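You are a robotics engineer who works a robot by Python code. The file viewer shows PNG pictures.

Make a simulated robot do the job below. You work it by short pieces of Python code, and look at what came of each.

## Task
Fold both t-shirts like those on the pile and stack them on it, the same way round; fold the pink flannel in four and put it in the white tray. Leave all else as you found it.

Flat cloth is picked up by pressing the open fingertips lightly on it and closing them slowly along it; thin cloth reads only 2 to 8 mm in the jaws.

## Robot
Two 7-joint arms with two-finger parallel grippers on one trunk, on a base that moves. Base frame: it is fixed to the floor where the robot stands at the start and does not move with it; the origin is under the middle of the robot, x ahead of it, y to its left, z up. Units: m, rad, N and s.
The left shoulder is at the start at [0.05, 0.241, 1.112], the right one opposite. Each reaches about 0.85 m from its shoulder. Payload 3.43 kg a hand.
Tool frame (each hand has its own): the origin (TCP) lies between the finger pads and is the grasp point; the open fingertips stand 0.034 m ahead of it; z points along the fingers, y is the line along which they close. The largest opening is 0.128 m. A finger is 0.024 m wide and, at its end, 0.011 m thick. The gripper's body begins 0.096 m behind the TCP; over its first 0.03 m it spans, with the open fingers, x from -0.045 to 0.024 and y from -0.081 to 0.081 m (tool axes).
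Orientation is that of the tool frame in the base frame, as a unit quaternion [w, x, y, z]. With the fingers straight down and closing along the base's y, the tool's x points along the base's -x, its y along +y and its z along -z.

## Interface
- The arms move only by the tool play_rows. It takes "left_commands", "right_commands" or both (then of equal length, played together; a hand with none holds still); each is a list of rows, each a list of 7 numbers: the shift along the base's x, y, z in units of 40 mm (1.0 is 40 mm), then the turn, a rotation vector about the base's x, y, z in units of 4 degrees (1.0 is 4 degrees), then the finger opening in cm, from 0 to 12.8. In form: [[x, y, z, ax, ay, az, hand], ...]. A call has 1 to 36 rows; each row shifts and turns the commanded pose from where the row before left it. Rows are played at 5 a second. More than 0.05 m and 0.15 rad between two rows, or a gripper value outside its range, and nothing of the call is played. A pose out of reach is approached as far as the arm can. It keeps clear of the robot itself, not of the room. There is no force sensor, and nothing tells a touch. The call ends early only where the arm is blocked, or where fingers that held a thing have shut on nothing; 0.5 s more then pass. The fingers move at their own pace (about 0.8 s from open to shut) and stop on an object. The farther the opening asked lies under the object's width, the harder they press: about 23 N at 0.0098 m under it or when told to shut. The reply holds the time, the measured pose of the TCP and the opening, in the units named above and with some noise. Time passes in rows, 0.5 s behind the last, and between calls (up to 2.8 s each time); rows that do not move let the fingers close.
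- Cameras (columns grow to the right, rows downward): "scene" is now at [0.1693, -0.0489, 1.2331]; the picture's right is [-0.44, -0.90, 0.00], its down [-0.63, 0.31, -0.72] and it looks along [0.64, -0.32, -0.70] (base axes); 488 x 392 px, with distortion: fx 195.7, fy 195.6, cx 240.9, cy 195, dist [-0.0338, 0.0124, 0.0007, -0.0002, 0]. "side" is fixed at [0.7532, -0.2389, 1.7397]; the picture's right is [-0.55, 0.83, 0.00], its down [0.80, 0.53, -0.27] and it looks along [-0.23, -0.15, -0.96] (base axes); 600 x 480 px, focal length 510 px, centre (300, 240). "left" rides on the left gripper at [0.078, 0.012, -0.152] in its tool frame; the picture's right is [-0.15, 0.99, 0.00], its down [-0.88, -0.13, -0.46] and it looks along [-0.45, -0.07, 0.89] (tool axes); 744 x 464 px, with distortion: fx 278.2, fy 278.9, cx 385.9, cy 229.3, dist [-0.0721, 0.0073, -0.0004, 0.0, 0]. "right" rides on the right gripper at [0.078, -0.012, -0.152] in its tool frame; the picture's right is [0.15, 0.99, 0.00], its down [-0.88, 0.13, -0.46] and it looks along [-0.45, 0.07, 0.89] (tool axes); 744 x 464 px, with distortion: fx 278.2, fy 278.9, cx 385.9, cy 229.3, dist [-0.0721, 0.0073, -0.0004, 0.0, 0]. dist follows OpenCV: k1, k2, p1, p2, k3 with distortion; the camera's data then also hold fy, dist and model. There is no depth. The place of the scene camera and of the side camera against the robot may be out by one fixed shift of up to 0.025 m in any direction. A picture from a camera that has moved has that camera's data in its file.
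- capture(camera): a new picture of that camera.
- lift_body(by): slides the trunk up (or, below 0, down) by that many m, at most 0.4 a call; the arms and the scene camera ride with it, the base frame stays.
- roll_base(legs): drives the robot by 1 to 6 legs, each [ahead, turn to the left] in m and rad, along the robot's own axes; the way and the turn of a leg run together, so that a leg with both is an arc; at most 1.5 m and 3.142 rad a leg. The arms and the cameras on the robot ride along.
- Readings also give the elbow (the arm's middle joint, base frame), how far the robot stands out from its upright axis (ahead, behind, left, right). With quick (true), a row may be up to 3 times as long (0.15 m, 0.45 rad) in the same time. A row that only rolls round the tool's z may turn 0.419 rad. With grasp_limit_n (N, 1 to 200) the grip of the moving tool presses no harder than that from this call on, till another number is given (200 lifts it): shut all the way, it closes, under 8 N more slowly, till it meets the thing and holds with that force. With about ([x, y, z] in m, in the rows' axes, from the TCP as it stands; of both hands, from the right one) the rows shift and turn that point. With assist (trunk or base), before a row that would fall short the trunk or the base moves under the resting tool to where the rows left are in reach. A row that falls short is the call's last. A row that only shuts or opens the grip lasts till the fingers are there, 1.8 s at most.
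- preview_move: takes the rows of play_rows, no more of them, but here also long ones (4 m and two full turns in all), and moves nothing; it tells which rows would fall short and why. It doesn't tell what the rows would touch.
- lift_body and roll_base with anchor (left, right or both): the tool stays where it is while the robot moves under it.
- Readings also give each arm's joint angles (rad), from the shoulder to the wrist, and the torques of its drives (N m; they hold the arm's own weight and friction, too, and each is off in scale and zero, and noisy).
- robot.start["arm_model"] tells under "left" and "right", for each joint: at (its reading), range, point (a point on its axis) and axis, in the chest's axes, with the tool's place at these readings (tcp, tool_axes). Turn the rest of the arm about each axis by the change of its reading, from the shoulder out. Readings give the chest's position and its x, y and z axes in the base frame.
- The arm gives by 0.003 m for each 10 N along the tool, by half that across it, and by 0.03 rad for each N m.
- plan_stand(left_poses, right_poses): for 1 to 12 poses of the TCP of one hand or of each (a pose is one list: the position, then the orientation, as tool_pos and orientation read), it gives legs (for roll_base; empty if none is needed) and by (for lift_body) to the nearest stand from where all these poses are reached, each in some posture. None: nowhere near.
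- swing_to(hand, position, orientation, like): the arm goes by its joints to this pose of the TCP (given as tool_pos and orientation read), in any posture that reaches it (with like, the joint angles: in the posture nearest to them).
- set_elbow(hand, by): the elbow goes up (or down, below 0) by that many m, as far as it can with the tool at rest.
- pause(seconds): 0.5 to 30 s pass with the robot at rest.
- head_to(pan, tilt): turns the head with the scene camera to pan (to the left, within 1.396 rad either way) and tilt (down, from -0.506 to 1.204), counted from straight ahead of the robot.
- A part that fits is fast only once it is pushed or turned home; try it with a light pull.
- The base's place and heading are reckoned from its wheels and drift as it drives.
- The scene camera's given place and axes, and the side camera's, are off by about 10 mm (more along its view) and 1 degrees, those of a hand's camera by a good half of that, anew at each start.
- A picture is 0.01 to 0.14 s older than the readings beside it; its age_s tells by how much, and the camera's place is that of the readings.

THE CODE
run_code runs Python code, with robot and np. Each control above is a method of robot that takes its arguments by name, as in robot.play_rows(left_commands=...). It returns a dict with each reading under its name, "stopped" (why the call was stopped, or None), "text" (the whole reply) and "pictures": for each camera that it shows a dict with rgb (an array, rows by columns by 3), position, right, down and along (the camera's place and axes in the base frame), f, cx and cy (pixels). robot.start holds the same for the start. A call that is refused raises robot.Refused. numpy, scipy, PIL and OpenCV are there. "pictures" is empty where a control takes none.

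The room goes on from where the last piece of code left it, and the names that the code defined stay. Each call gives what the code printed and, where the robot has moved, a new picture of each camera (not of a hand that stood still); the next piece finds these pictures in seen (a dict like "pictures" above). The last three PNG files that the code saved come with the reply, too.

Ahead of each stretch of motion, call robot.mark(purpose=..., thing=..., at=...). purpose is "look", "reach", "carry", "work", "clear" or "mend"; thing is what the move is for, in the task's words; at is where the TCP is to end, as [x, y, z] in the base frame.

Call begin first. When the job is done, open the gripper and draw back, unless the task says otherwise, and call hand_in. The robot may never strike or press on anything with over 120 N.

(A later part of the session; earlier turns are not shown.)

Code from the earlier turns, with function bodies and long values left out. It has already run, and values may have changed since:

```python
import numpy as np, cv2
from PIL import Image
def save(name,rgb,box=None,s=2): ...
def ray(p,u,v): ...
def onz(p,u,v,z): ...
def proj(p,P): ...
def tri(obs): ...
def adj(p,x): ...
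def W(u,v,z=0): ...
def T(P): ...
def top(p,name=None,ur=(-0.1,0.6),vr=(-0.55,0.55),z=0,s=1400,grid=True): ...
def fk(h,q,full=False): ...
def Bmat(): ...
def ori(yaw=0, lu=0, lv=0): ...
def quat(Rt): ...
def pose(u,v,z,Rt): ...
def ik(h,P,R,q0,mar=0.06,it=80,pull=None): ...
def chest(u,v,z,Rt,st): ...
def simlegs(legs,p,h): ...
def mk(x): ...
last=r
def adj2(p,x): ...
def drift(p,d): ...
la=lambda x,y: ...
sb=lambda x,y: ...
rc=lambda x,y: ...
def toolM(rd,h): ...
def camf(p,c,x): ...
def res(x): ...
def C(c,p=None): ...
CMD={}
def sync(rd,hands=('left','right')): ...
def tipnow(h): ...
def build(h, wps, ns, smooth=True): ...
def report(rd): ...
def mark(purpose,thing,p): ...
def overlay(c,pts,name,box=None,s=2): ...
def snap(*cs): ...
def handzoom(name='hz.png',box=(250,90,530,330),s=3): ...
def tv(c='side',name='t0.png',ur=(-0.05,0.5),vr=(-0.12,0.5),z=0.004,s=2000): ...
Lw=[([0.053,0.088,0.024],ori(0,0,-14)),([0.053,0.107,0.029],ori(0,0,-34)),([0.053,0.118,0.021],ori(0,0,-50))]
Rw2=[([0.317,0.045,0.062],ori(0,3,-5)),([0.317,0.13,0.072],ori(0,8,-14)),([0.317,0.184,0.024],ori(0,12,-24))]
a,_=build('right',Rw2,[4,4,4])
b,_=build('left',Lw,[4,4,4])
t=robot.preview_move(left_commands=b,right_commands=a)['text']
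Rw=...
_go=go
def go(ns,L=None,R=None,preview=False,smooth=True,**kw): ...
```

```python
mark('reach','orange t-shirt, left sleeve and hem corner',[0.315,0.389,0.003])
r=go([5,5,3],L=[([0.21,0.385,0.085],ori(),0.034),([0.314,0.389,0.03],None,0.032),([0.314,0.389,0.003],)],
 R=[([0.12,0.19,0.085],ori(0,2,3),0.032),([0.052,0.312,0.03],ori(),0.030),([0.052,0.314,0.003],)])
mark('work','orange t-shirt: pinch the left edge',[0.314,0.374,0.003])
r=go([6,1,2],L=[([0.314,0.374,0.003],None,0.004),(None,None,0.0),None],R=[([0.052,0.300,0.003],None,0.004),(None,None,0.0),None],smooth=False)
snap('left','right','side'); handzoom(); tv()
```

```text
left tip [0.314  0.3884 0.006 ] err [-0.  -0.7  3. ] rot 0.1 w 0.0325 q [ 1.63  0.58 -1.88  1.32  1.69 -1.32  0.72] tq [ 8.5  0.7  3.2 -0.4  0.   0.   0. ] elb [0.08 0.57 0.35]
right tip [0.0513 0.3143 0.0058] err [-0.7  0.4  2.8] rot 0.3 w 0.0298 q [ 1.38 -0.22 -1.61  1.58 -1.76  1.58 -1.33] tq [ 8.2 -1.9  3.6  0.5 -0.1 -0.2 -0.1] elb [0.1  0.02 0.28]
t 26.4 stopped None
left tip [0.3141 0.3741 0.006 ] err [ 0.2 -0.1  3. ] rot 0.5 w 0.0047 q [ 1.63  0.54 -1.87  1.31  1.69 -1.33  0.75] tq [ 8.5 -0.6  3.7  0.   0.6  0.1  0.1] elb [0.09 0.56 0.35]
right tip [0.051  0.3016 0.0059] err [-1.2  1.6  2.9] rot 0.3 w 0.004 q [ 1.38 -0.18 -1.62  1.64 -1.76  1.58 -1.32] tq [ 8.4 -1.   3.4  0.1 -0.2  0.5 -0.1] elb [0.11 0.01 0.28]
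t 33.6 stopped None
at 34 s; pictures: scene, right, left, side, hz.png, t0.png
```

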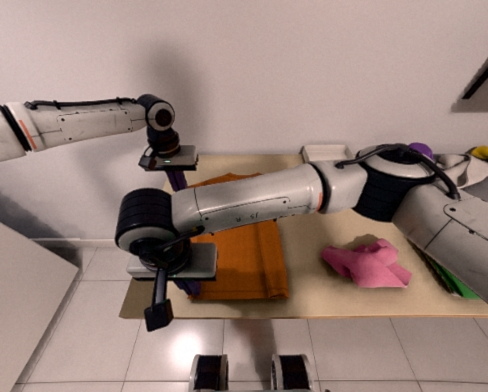

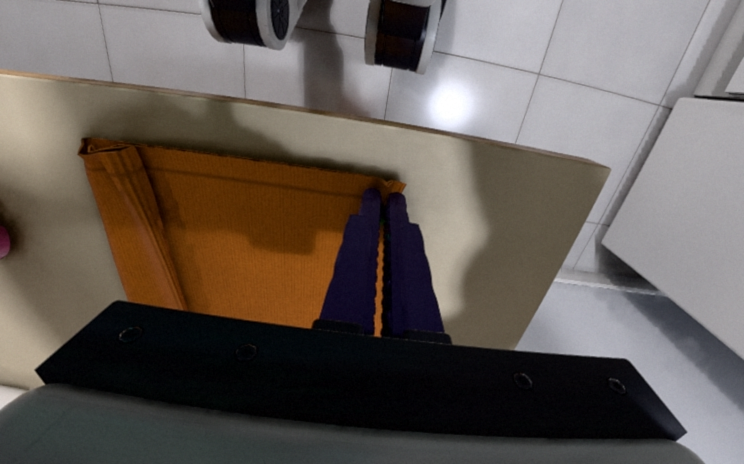

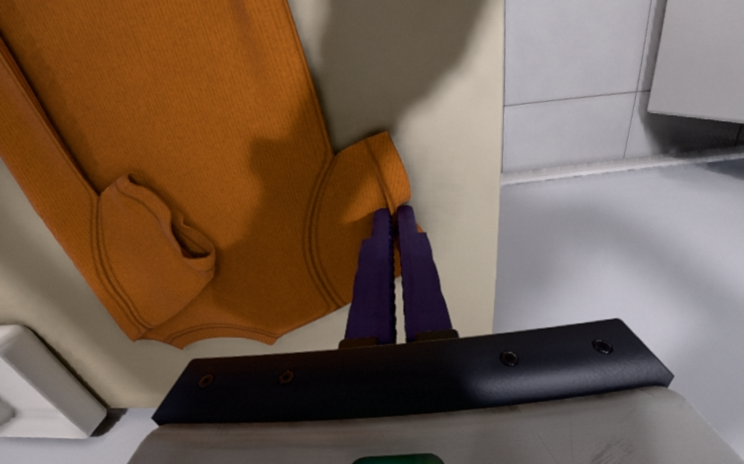

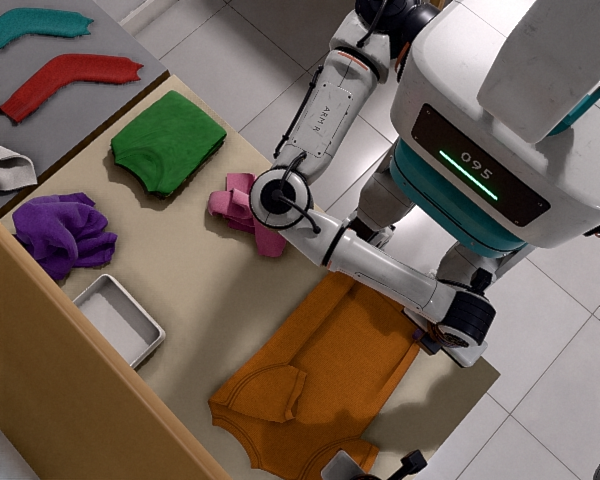

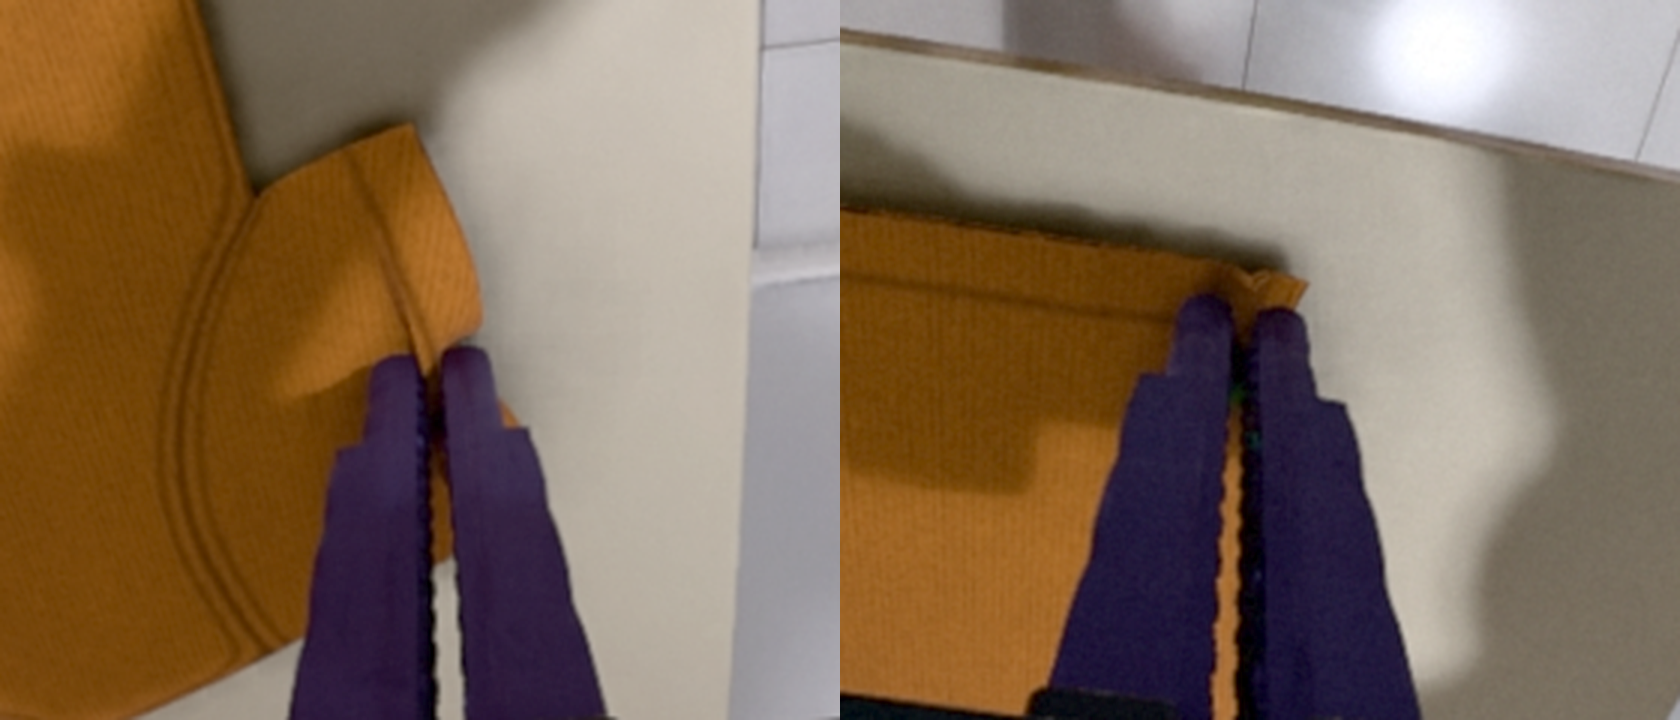

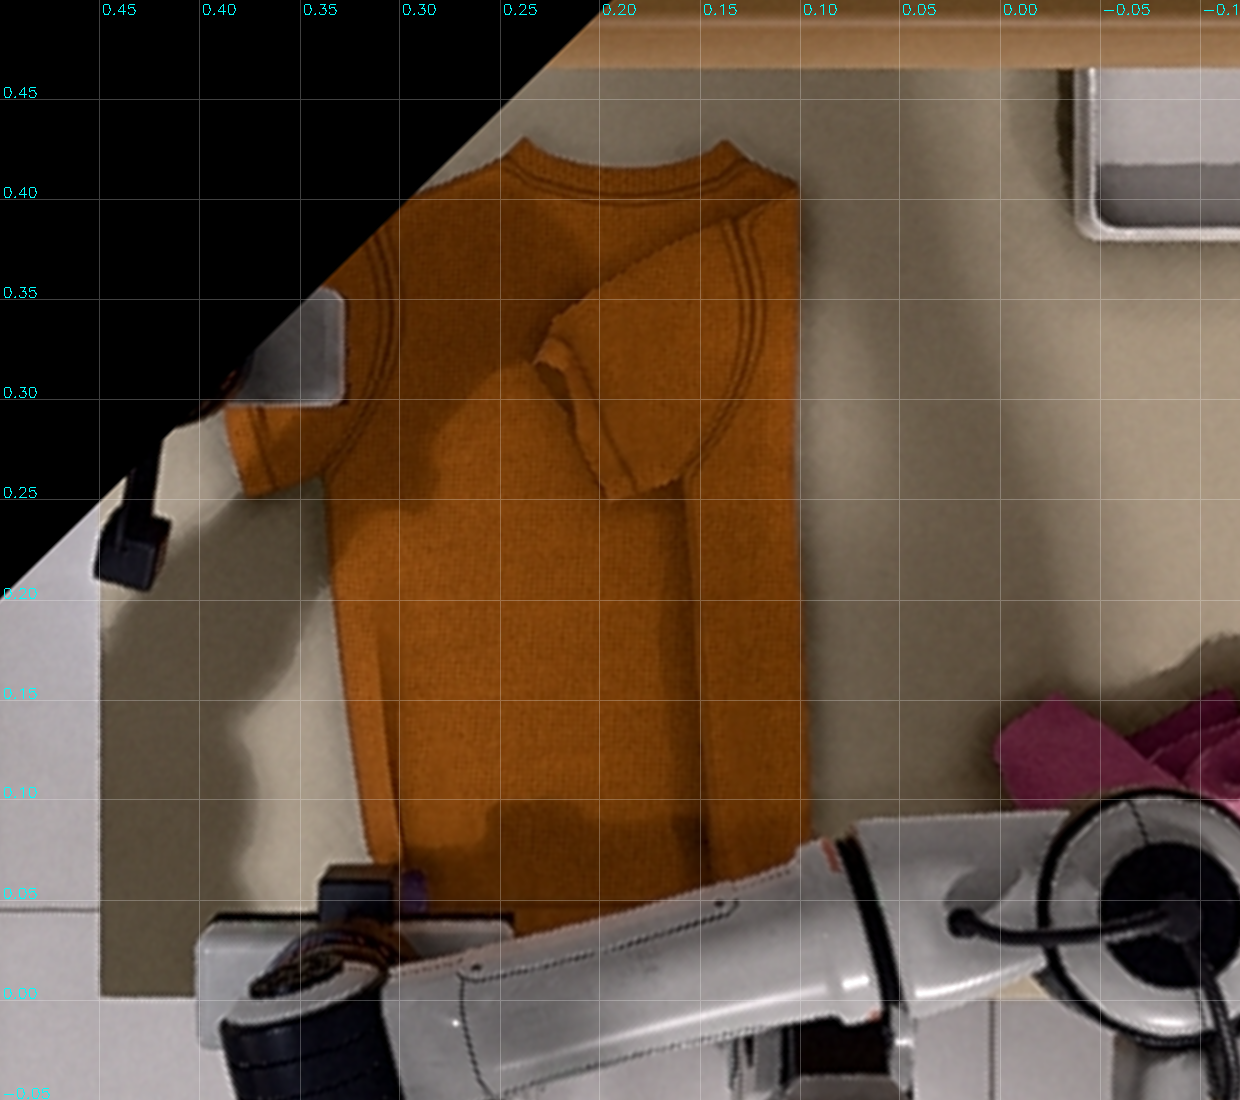

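```python
mark('work','orange t-shirt: fold the left side in',[0.314,0.178,0.028])
r=go([4,4,4],L=[([0.314,0.33,0.068],ori(0,2,4)),([0.314,0.235,0.078],ori(0,6,11)),([0.314,0.178,0.028],ori(0,9,18))],
 R=[([0.052,0.285,0.030],ori(0,0,14)),([0.052,0.255,0.036],ori(0,0,34)),([0.052,0.235,0.021],ori(0,0,50))])
snap('left','right','side'); handzoom(box=(200,60,580,360),s=2); tv()
```

```text
left tip [0.313  0.1773 0.0281] err [-0.9 -0.7  0.1] rot 0.2 w 0.0047 q [ 1.66 -0.18 -1.95  0.94  1.59 -1.52  1.11] tq [11.1  2.3  3.  -1.5 -0.5 -0.4  0.1] elb [0.11 0.34 0.35]
right tip [0.0511 0.2349 0.0207] err [-0.9 -0.1 -0.3] rot 0.1 w 0.0037 q [ 0.99  0.77 -1.52  2.27 -2.03  0.7  -1.69] tq [ 8.2 -0.2  4.6  3.8 -0.  -0.9 -0.1] elb [ 0.01 -0.27  0.21]
t 36.5 stopped None
at 37 s; pictures: scene, right, left, side, hz.png, t0.png
```

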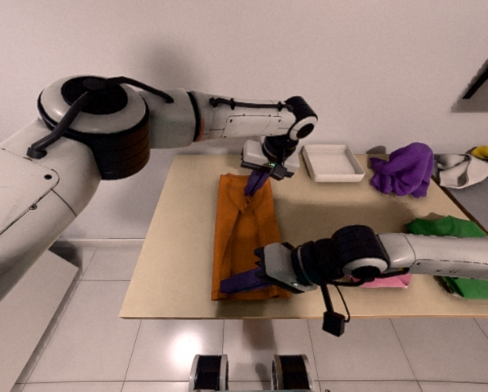

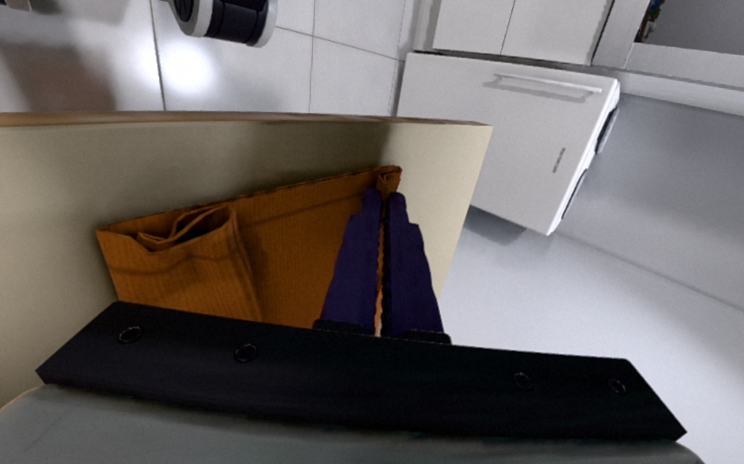

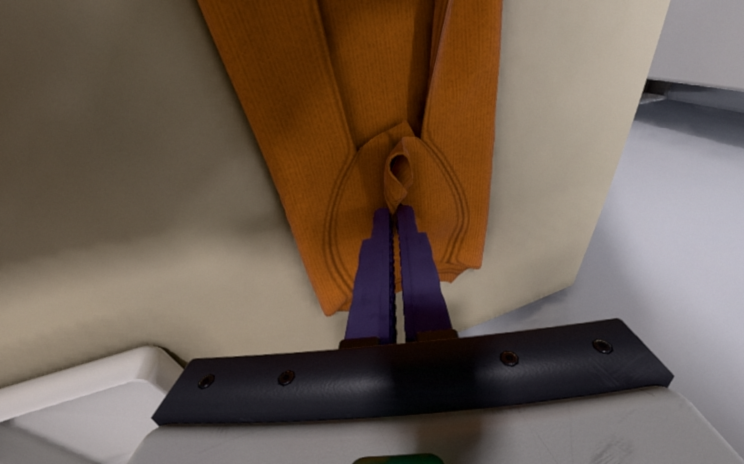

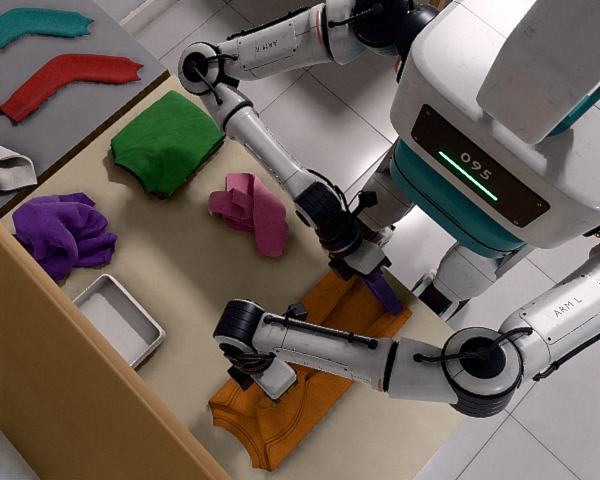

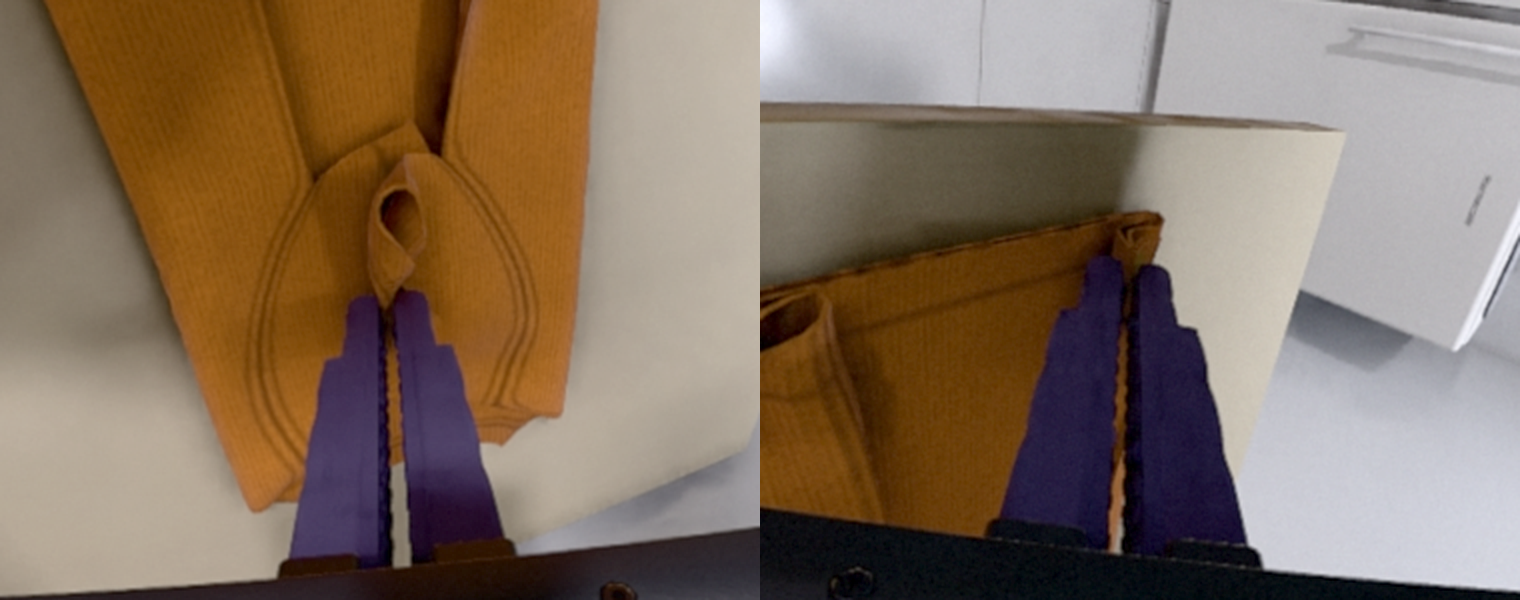

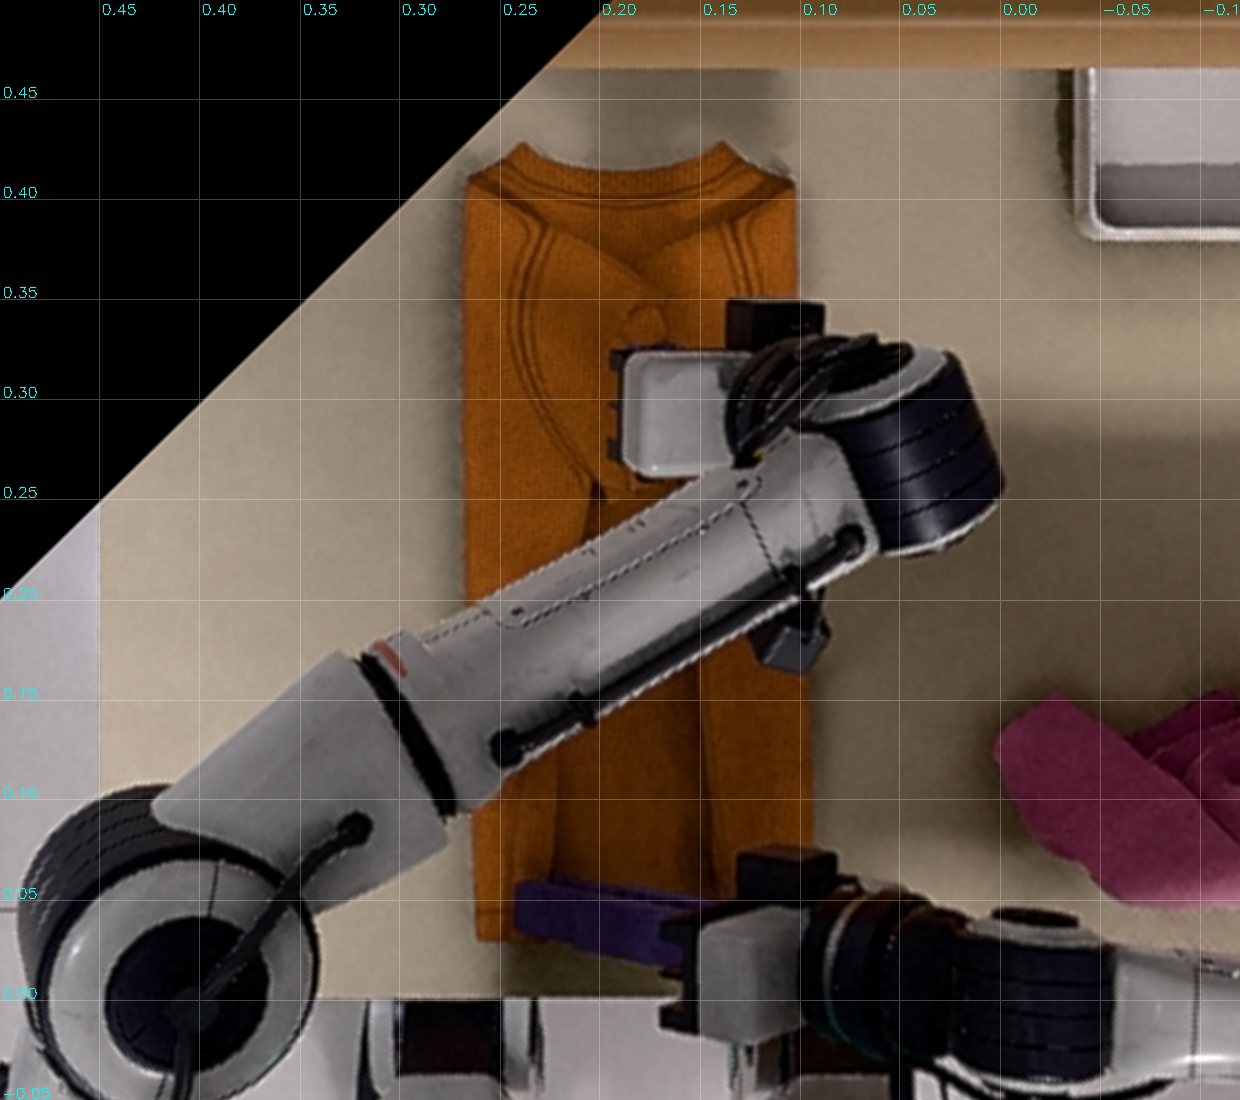

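```python
mark('clear','orange t-shirt, left flap',[0.25,0.22,0.10])
r=go([3,3,4,4],L=[([0.314,0.174,0.030],ori(0,8,14),0.032),([0.314,0.163,0.026],ori(0,6,0),0.032),([0.314,0.120,0.028],ori(0,6,-12),0.034),([0.25,0.20,0.11],ori(-15,5,-10),0.04)],
 R=[([0.052,0.230,0.028],ori(0,0,46),0.028),([0.052,0.215,0.024],ori(0,0,22),0.026),([0.052,0.183,0.022],ori(0,0,0),0.026),([0.045,0.12,0.07],ori(-20,2,6),0.04)])
snap('left','right','side'); tv()
```

```text
left tip [0.2496 0.1999 0.1099] err [-0.4 -0.2 -0.1] rot 0.2 w 0.0406 q [ 1.78  0.41 -1.72  1.63  1.74 -1.3   0.94] tq [ 8.8  0.5  4.8 -1.6  0.1 -0.   0. ] elb [0.1  0.52 0.39]
right tip [0.044  0.1198 0.0695] err [-0.9 -0.1 -0.5] rot 0.1 w 0.0397 q [ 1.44  0.5  -1.44  2.34 -1.67  1.61 -0.97] tq [ 9.1 -0.9  4.3 -0.6 -0.1 -0.  -0.1] elb [ 0.09 -0.2   0.3 ]
t 40.0 stopped None
at 40 s; pictures: scene, right, left, side, t0.png
```

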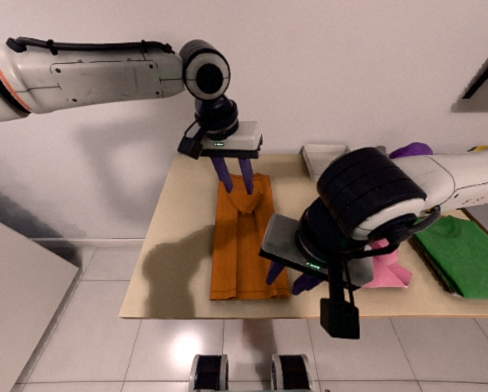

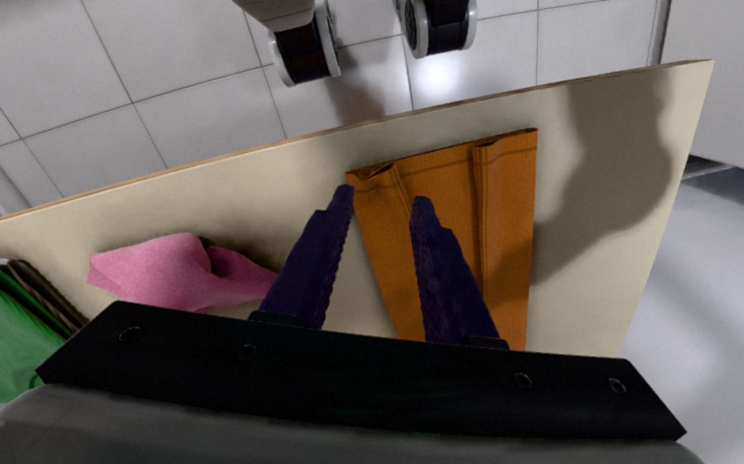

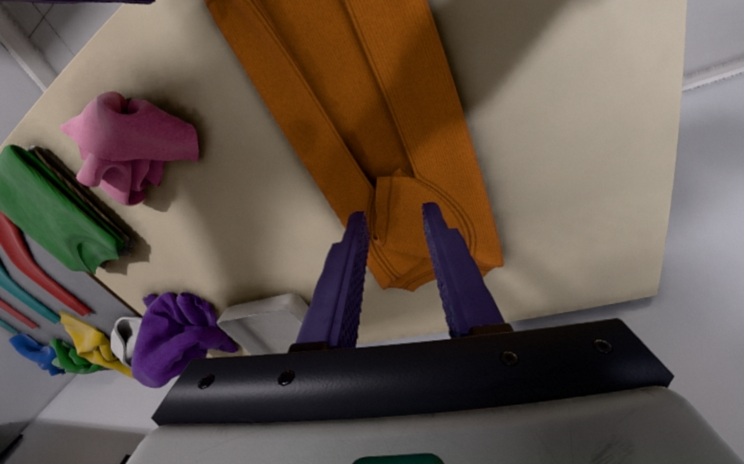

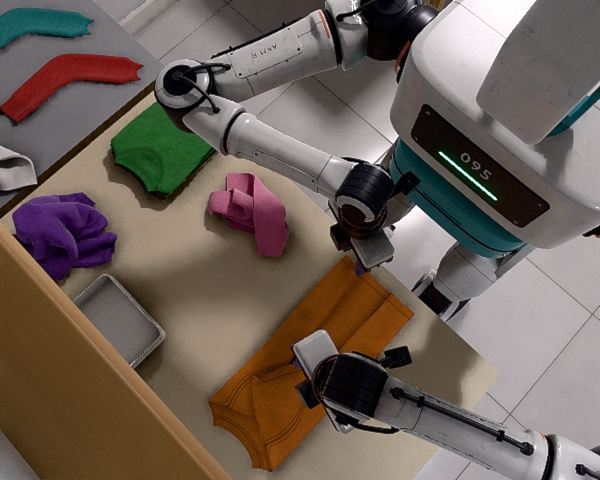

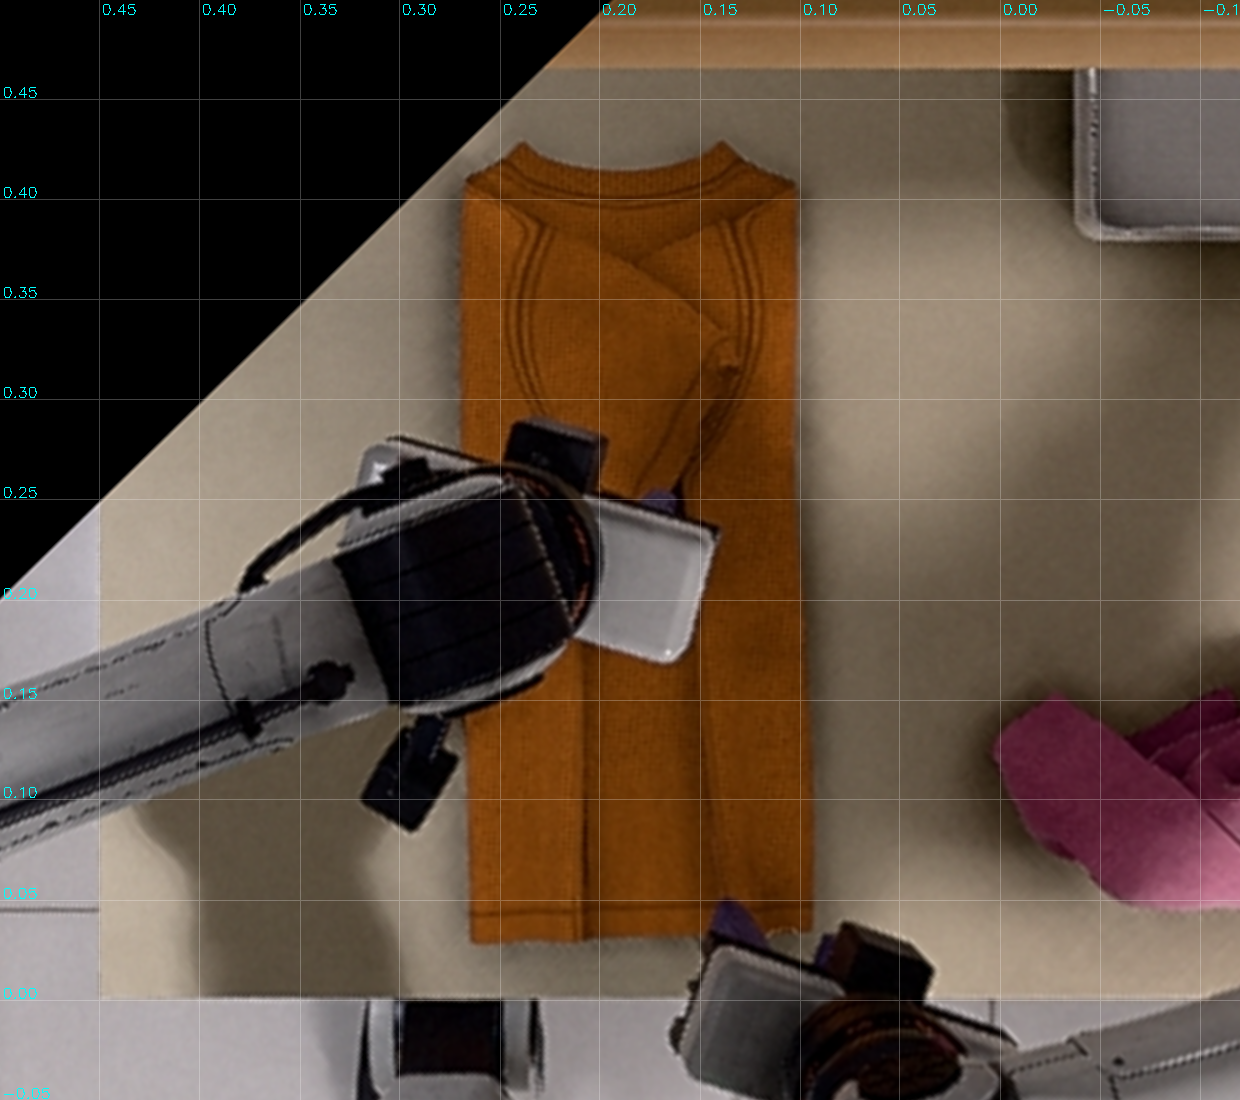

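```python
for lr,ll in((10,6),(13,8)):
    print(lr,ll)
    go([10,3,5,5,5],L=[([0.06,0.26,0.06],ori(-88,6,-ll),0.044),([0.050,0.244,0.02],ori(-90,6,-ll)),([0.13,0.245,0.14],ori(-90,8,-ll)),([0.28,0.247,0.15],ori(-90,8,-ll)),([0.375,0.248,0.03],ori(-90,0,-ll))],
     R=[([0.055,0.11,0.05],ori(-88,6,lr),0.044),([0.054,0.114,0.02],ori(-90,6,lr)),([0.13,0.116,0.14],ori(-90,8,lr)),([0.28,0.119,0.15],ori(-90,8,lr)),([0.375,0.121,0.03],ori(-90,0,lr))],preview=True)
```

```text
10 6
left rows 28 max step 0.039 0.128
right rows 28 max step 0.039 0.119
every row is in reach
13 8
left rows 28 max step 0.039 0.128
right rows 28 max step 0.039 0.119
every row is in reach
at 40 s; pictures: scene, side
```

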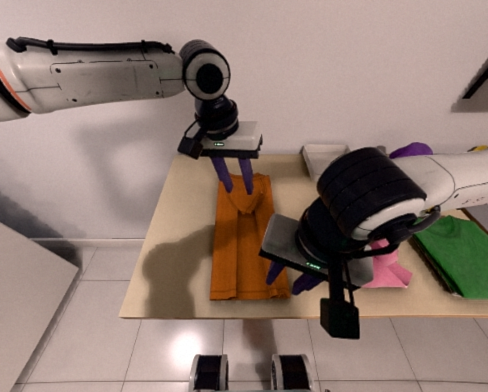

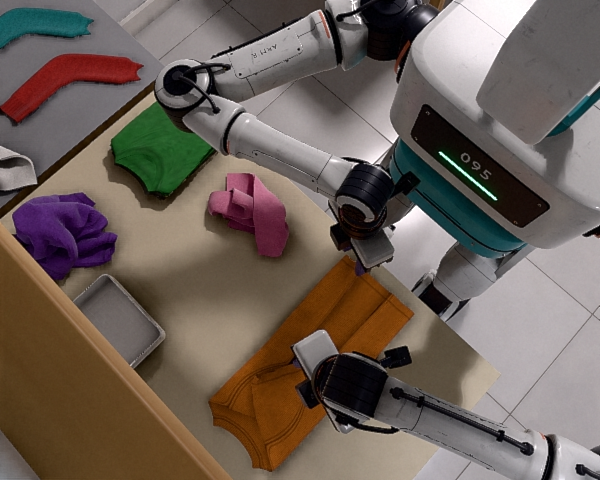

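```python
mark('reach','orange t-shirt, hem corners',[0.05,0.244,0.005])
r=go([6,5,2],L=[([0.14,0.285,0.085],ori(-60,5,-8),0.044),([0.052,0.25,0.04],ori(-90,6,-6)),([0.050,0.244,0.026],)],
     R=[([0.05,0.108,0.06],ori(-62,5,10),0.044),([0.055,0.112,0.04],ori(-90,6,10)),([0.055,0.114,0.028],)])
snap('left','right')
def tvh(name,ur,vr,z,s=4000,cs=('left','right')):
    ims=[top(C(c),None,ur,vr,z,s) for c in cs]
    im=np.hstack(ims).astype(float); Image.fromarray((255*(im/255)**0.75).astype(np.uint8)).save(name)
tvh('t0.png',(-0.02,0.12),(0.07,0.29),0.007,3500)
```

```text
left tip [0.0497 0.2437 0.026 ] err [-0.4 -0.4 -0. ] rot 0.3 w 0.0434 q [ 1.69  0.54 -1.86  2.41  1.33 -1.28  0.34] tq [ 6.6  1.   4.   0.7 -0.4 -0.1  0.2] elb [0.09 0.56 0.36]
right tip [0.0547 0.1138 0.028 ] err [-0.2 -0.2  0. ] rot 0.3 w 0.0437 q [ 1.26  0.61 -1.47  2.4  -1.94  1.55  0.19] tq [ 8.4 -0.4  4.1  1.3 -0.2 -0.2 -0.1] elb [ 0.07 -0.23  0.26]
t 43.1 stopped None
at 43 s; pictures: scene, right, left, side, t0.png
```

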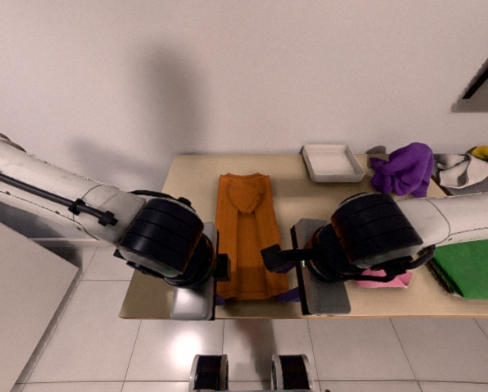

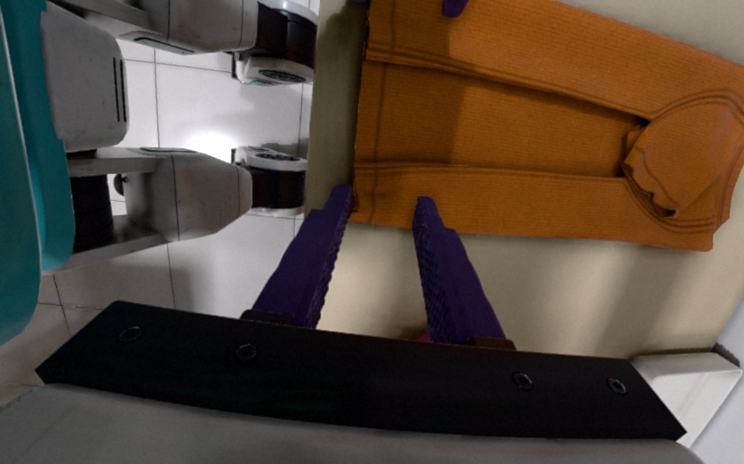

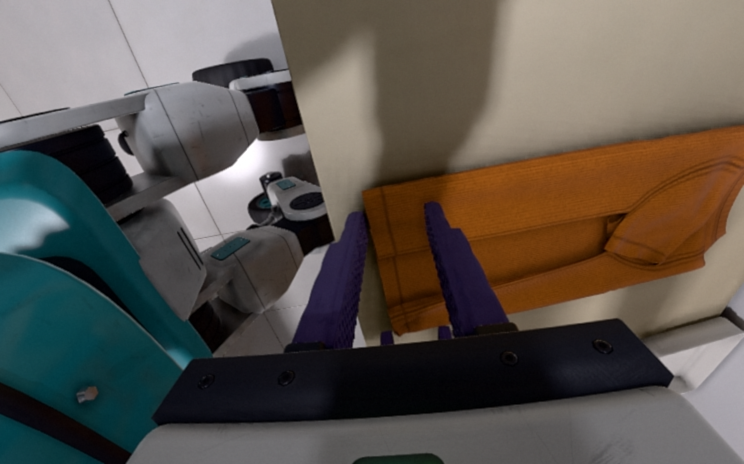

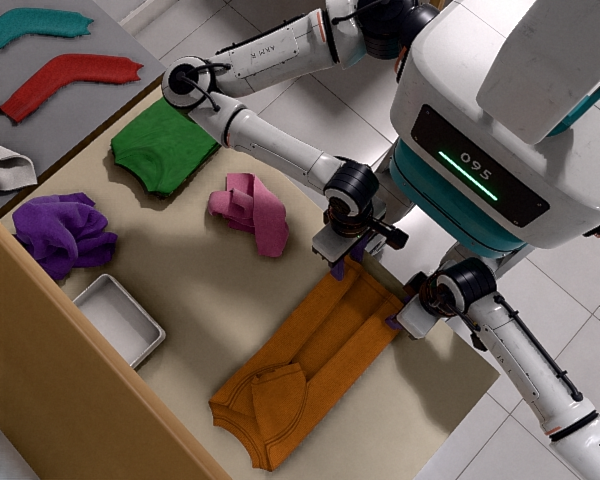

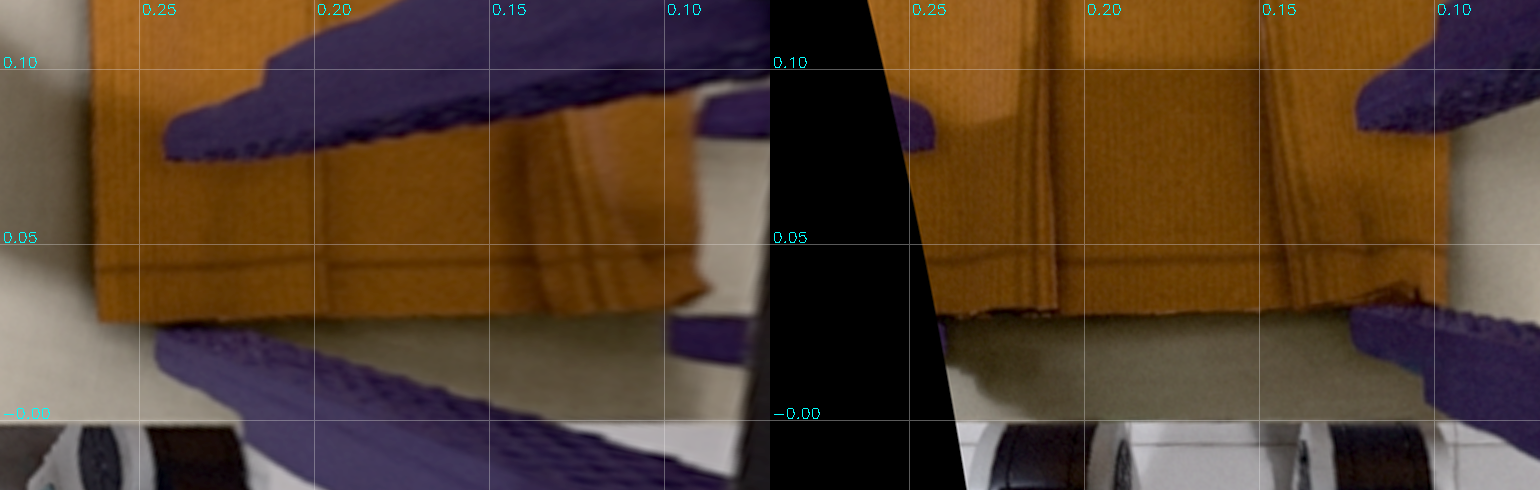

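```python
mark('work','orange t-shirt: pinch the hem',[0.064,0.244,0.004])
r=go([3,1,7,1,1],L=[([0.0485,0.244,0.004],),None,([0.066,0.244,0.004],None,0.009),(None,None,0.0),None],R=[([0.0535,0.116,0.005],),None,([0.071,0.116,0.005],None,0.009),(None,None,0.0),None],smooth=False)
snap('left','right','side'); handzoom()
```

```text
left tip [0.0654 0.243  0.0078] err [-0.8 -1.   3.8] rot 0.4 w 0.0062 q [ 1.65  0.55 -1.9   2.35  1.28 -1.25  0.28] tq [ 6.2  0.9  1.9 -0.2 -0.3 -0.6  0.1] elb [0.09 0.56 0.35]
right tip [0.0702 0.1165 0.0084] err [-1.   0.4  3.3] rot 0.4 w 0.0065 q [ 1.23  0.61 -1.5   2.34 -2.    1.51  0.13] tq [ 6.8  0.8  2.   0.2 -0.1  0.3 -0.1] elb [ 0.06 -0.23  0.25]
t 46.1 stopped None
at 46 s; pictures: scene, right, left, side, hz.png
```

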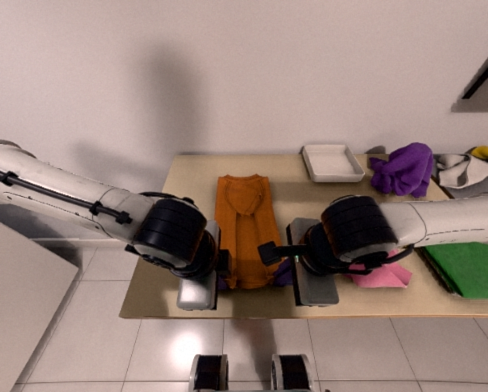

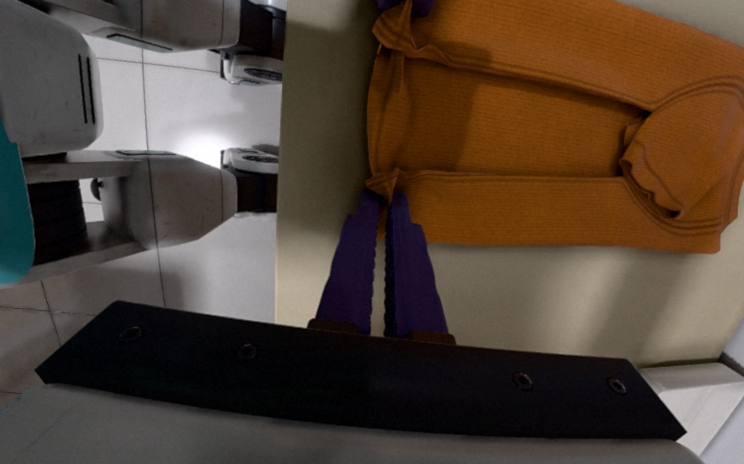

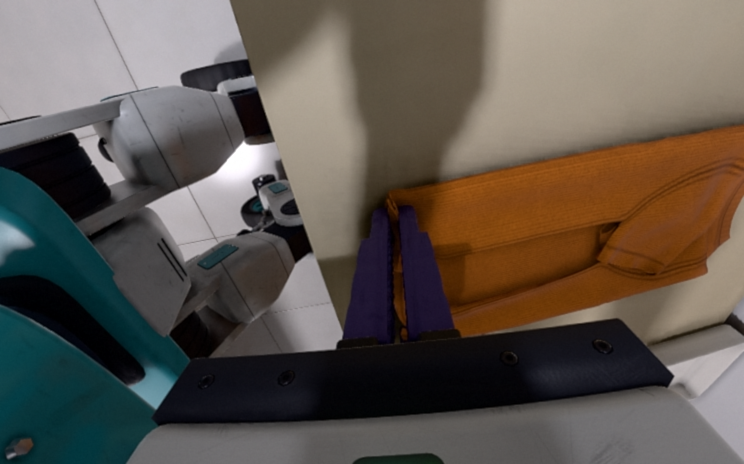

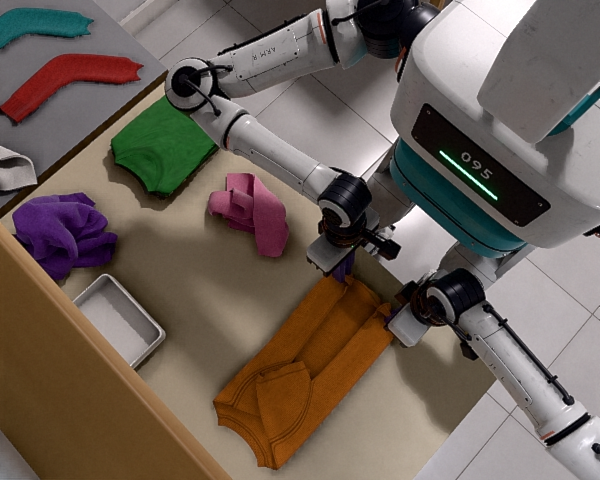

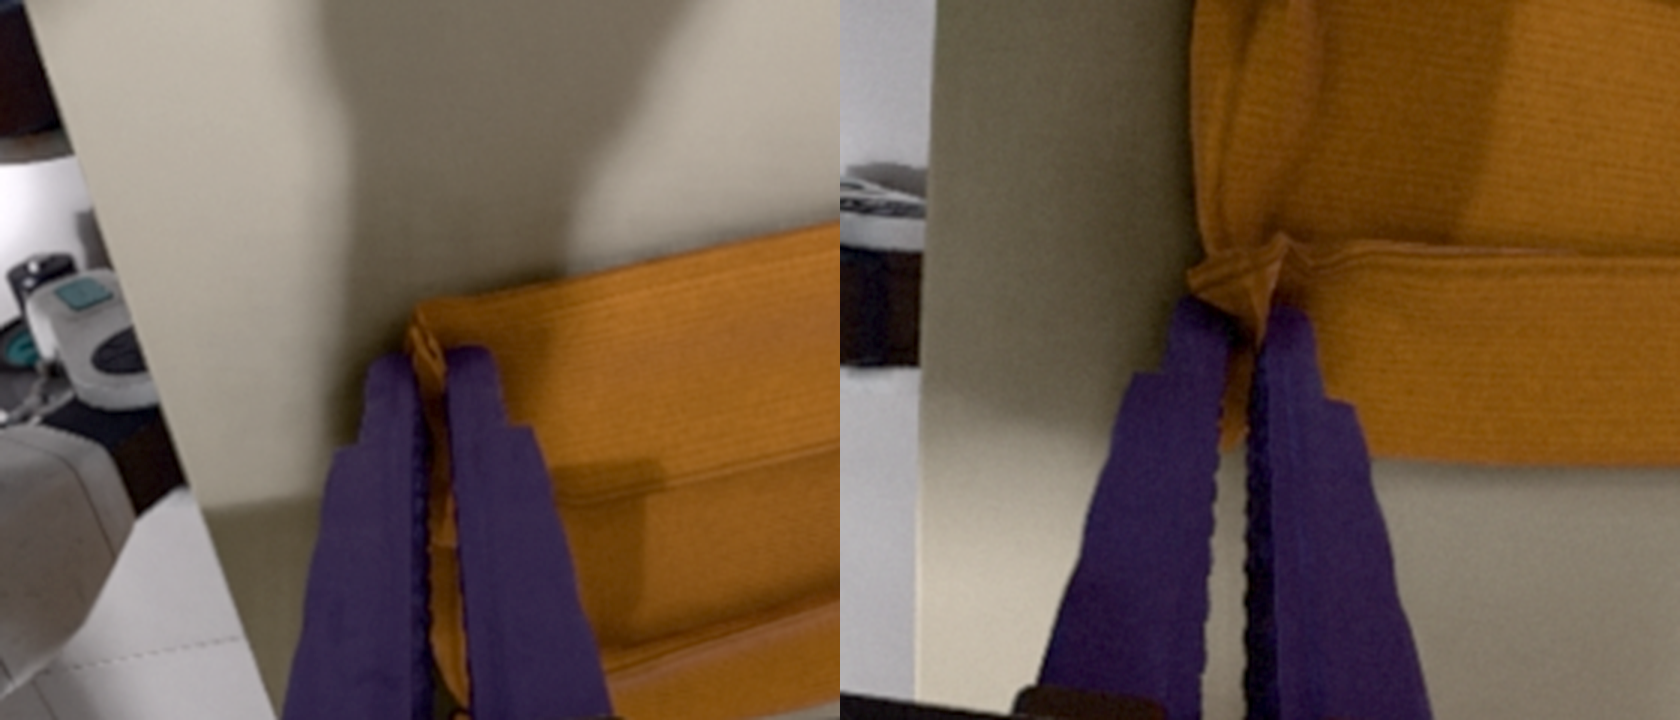

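```python
mark('work','orange t-shirt: fold in half',[0.354,0.25,0.028])
ns=[4,4,4,4]
Lw=[([0.105,0.244,0.075],ori(-90,5,-6)),([0.20,0.246,0.122],ori(-90,2,-6)),([0.305,0.249,0.092],ori(-90,-6,-6)),([0.354,0.251,0.030],ori(-90,-14,-6))]
Rw=[([0.109,0.117,0.075],ori(-90,5,10)),([0.202,0.119,0.122],ori(-90,2,10)),([0.304,0.122,0.092],ori(-90,-6,10)),([0.352,0.124,0.030],ori(-90,-14,10))]
r=go(ns,L=Lw,R=Rw)
snap('left','right','side'); handzoom(box=(130,40,580,360),s=2); tv()
```

```text
Traceback (most recent call last):
  File "code25", line 6, in <module>
    r=go(ns,L=Lw,R=Rw)
  File "code18", line 13, in go
    if 'every row is in reach' not in t and not kw.pop('force',False): raise RuntimeError('NOT MOVED: '+t)
                                                                       ^^^^^^^^^^^^^^^^^^^^^^^^^^^^^^^^^^^
RuntimeError: NOT MOVED: left hand would fall short: row 16 (row 16: the arm is stretched; short by 0.015 m and 0.017 rad; no clear posture reaches the last pose from here; it does with the base 0.1 m ahead and 0.0 to the left; it does with the tool turned by [-0.052, -0.262, 0.017] rad about the base axes; with assist the robot looks for a place from which the rows are in reach)
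right hand would fall short: row 16 (row 16: the arm is stretched; short by 0.015 m and 0.017 rad; no clear posture reaches the last pose from here; it does with the base 0.1 m ahead and 0.0 to the left; it does with the tool turned by [-0.052, -0.244, -0.052] rad about the base axes; with assist the robot looks for a place from which the rows are in reach)
at 46 s; pictures: scene, side
```

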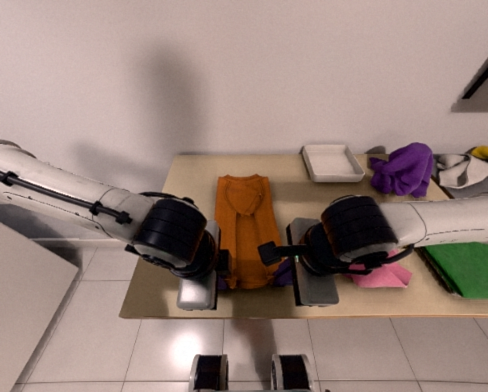

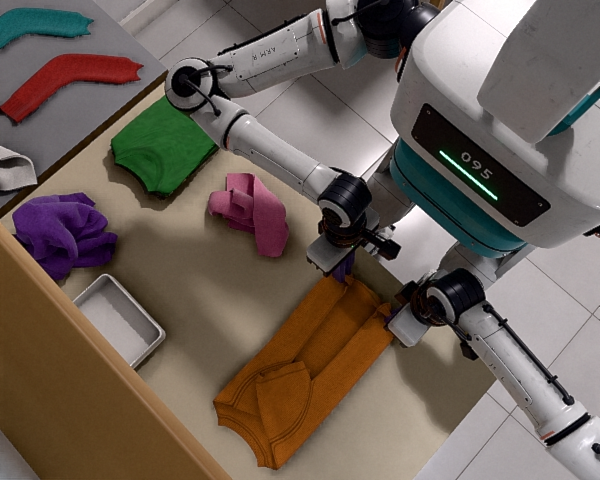

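```python
Lw=[([0.105,0.244,0.075],ori(-90,5,-6)),([0.20,0.246,0.122],ori(-90,3,-6)),([0.305,0.249,0.092],ori(-90,0,-6)),([0.354,0.251,0.030],ori(-90,-4,-6))]
Rw=[([0.109,0.117,0.075],ori(-90,5,10)),([0.202,0.119,0.122],ori(-90,3,10)),([0.304,0.122,0.092],ori(-90,0,10)),([0.352,0.124,0.030],ori(-90,-4,10))]
r=go(ns,L=Lw,R=Rw)
snap('left','right','side'); handzoom(box=(130,40,580,360),s=2); tv()
```

```text
left tip [0.3538 0.25   0.03  ] err [-0.2 -1.2 -0. ] rot 0.2 w 0.0056 q [ 1.56  0.15 -1.71  0.8   1.79 -1.46 -0.94] tq [12.   0.9  3.9 -0.4 -0.  -0.1  0.1] elb [0.12 0.44 0.33]
right tip [0.351  0.1239 0.0295] err [-1.1 -0.2 -0.5] rot 0.3 w 0.0056 q [ 1.41  0.13 -1.35  0.81 -1.64  1.54 -0.91] tq [15.3 -0.7  4.   1.3  0.  -0.2 -0. ] elb [ 0.12 -0.09  0.29]
t 49.8 stopped None
at 50 s; pictures: scene, right, left, side, hz.png, t0.png
```

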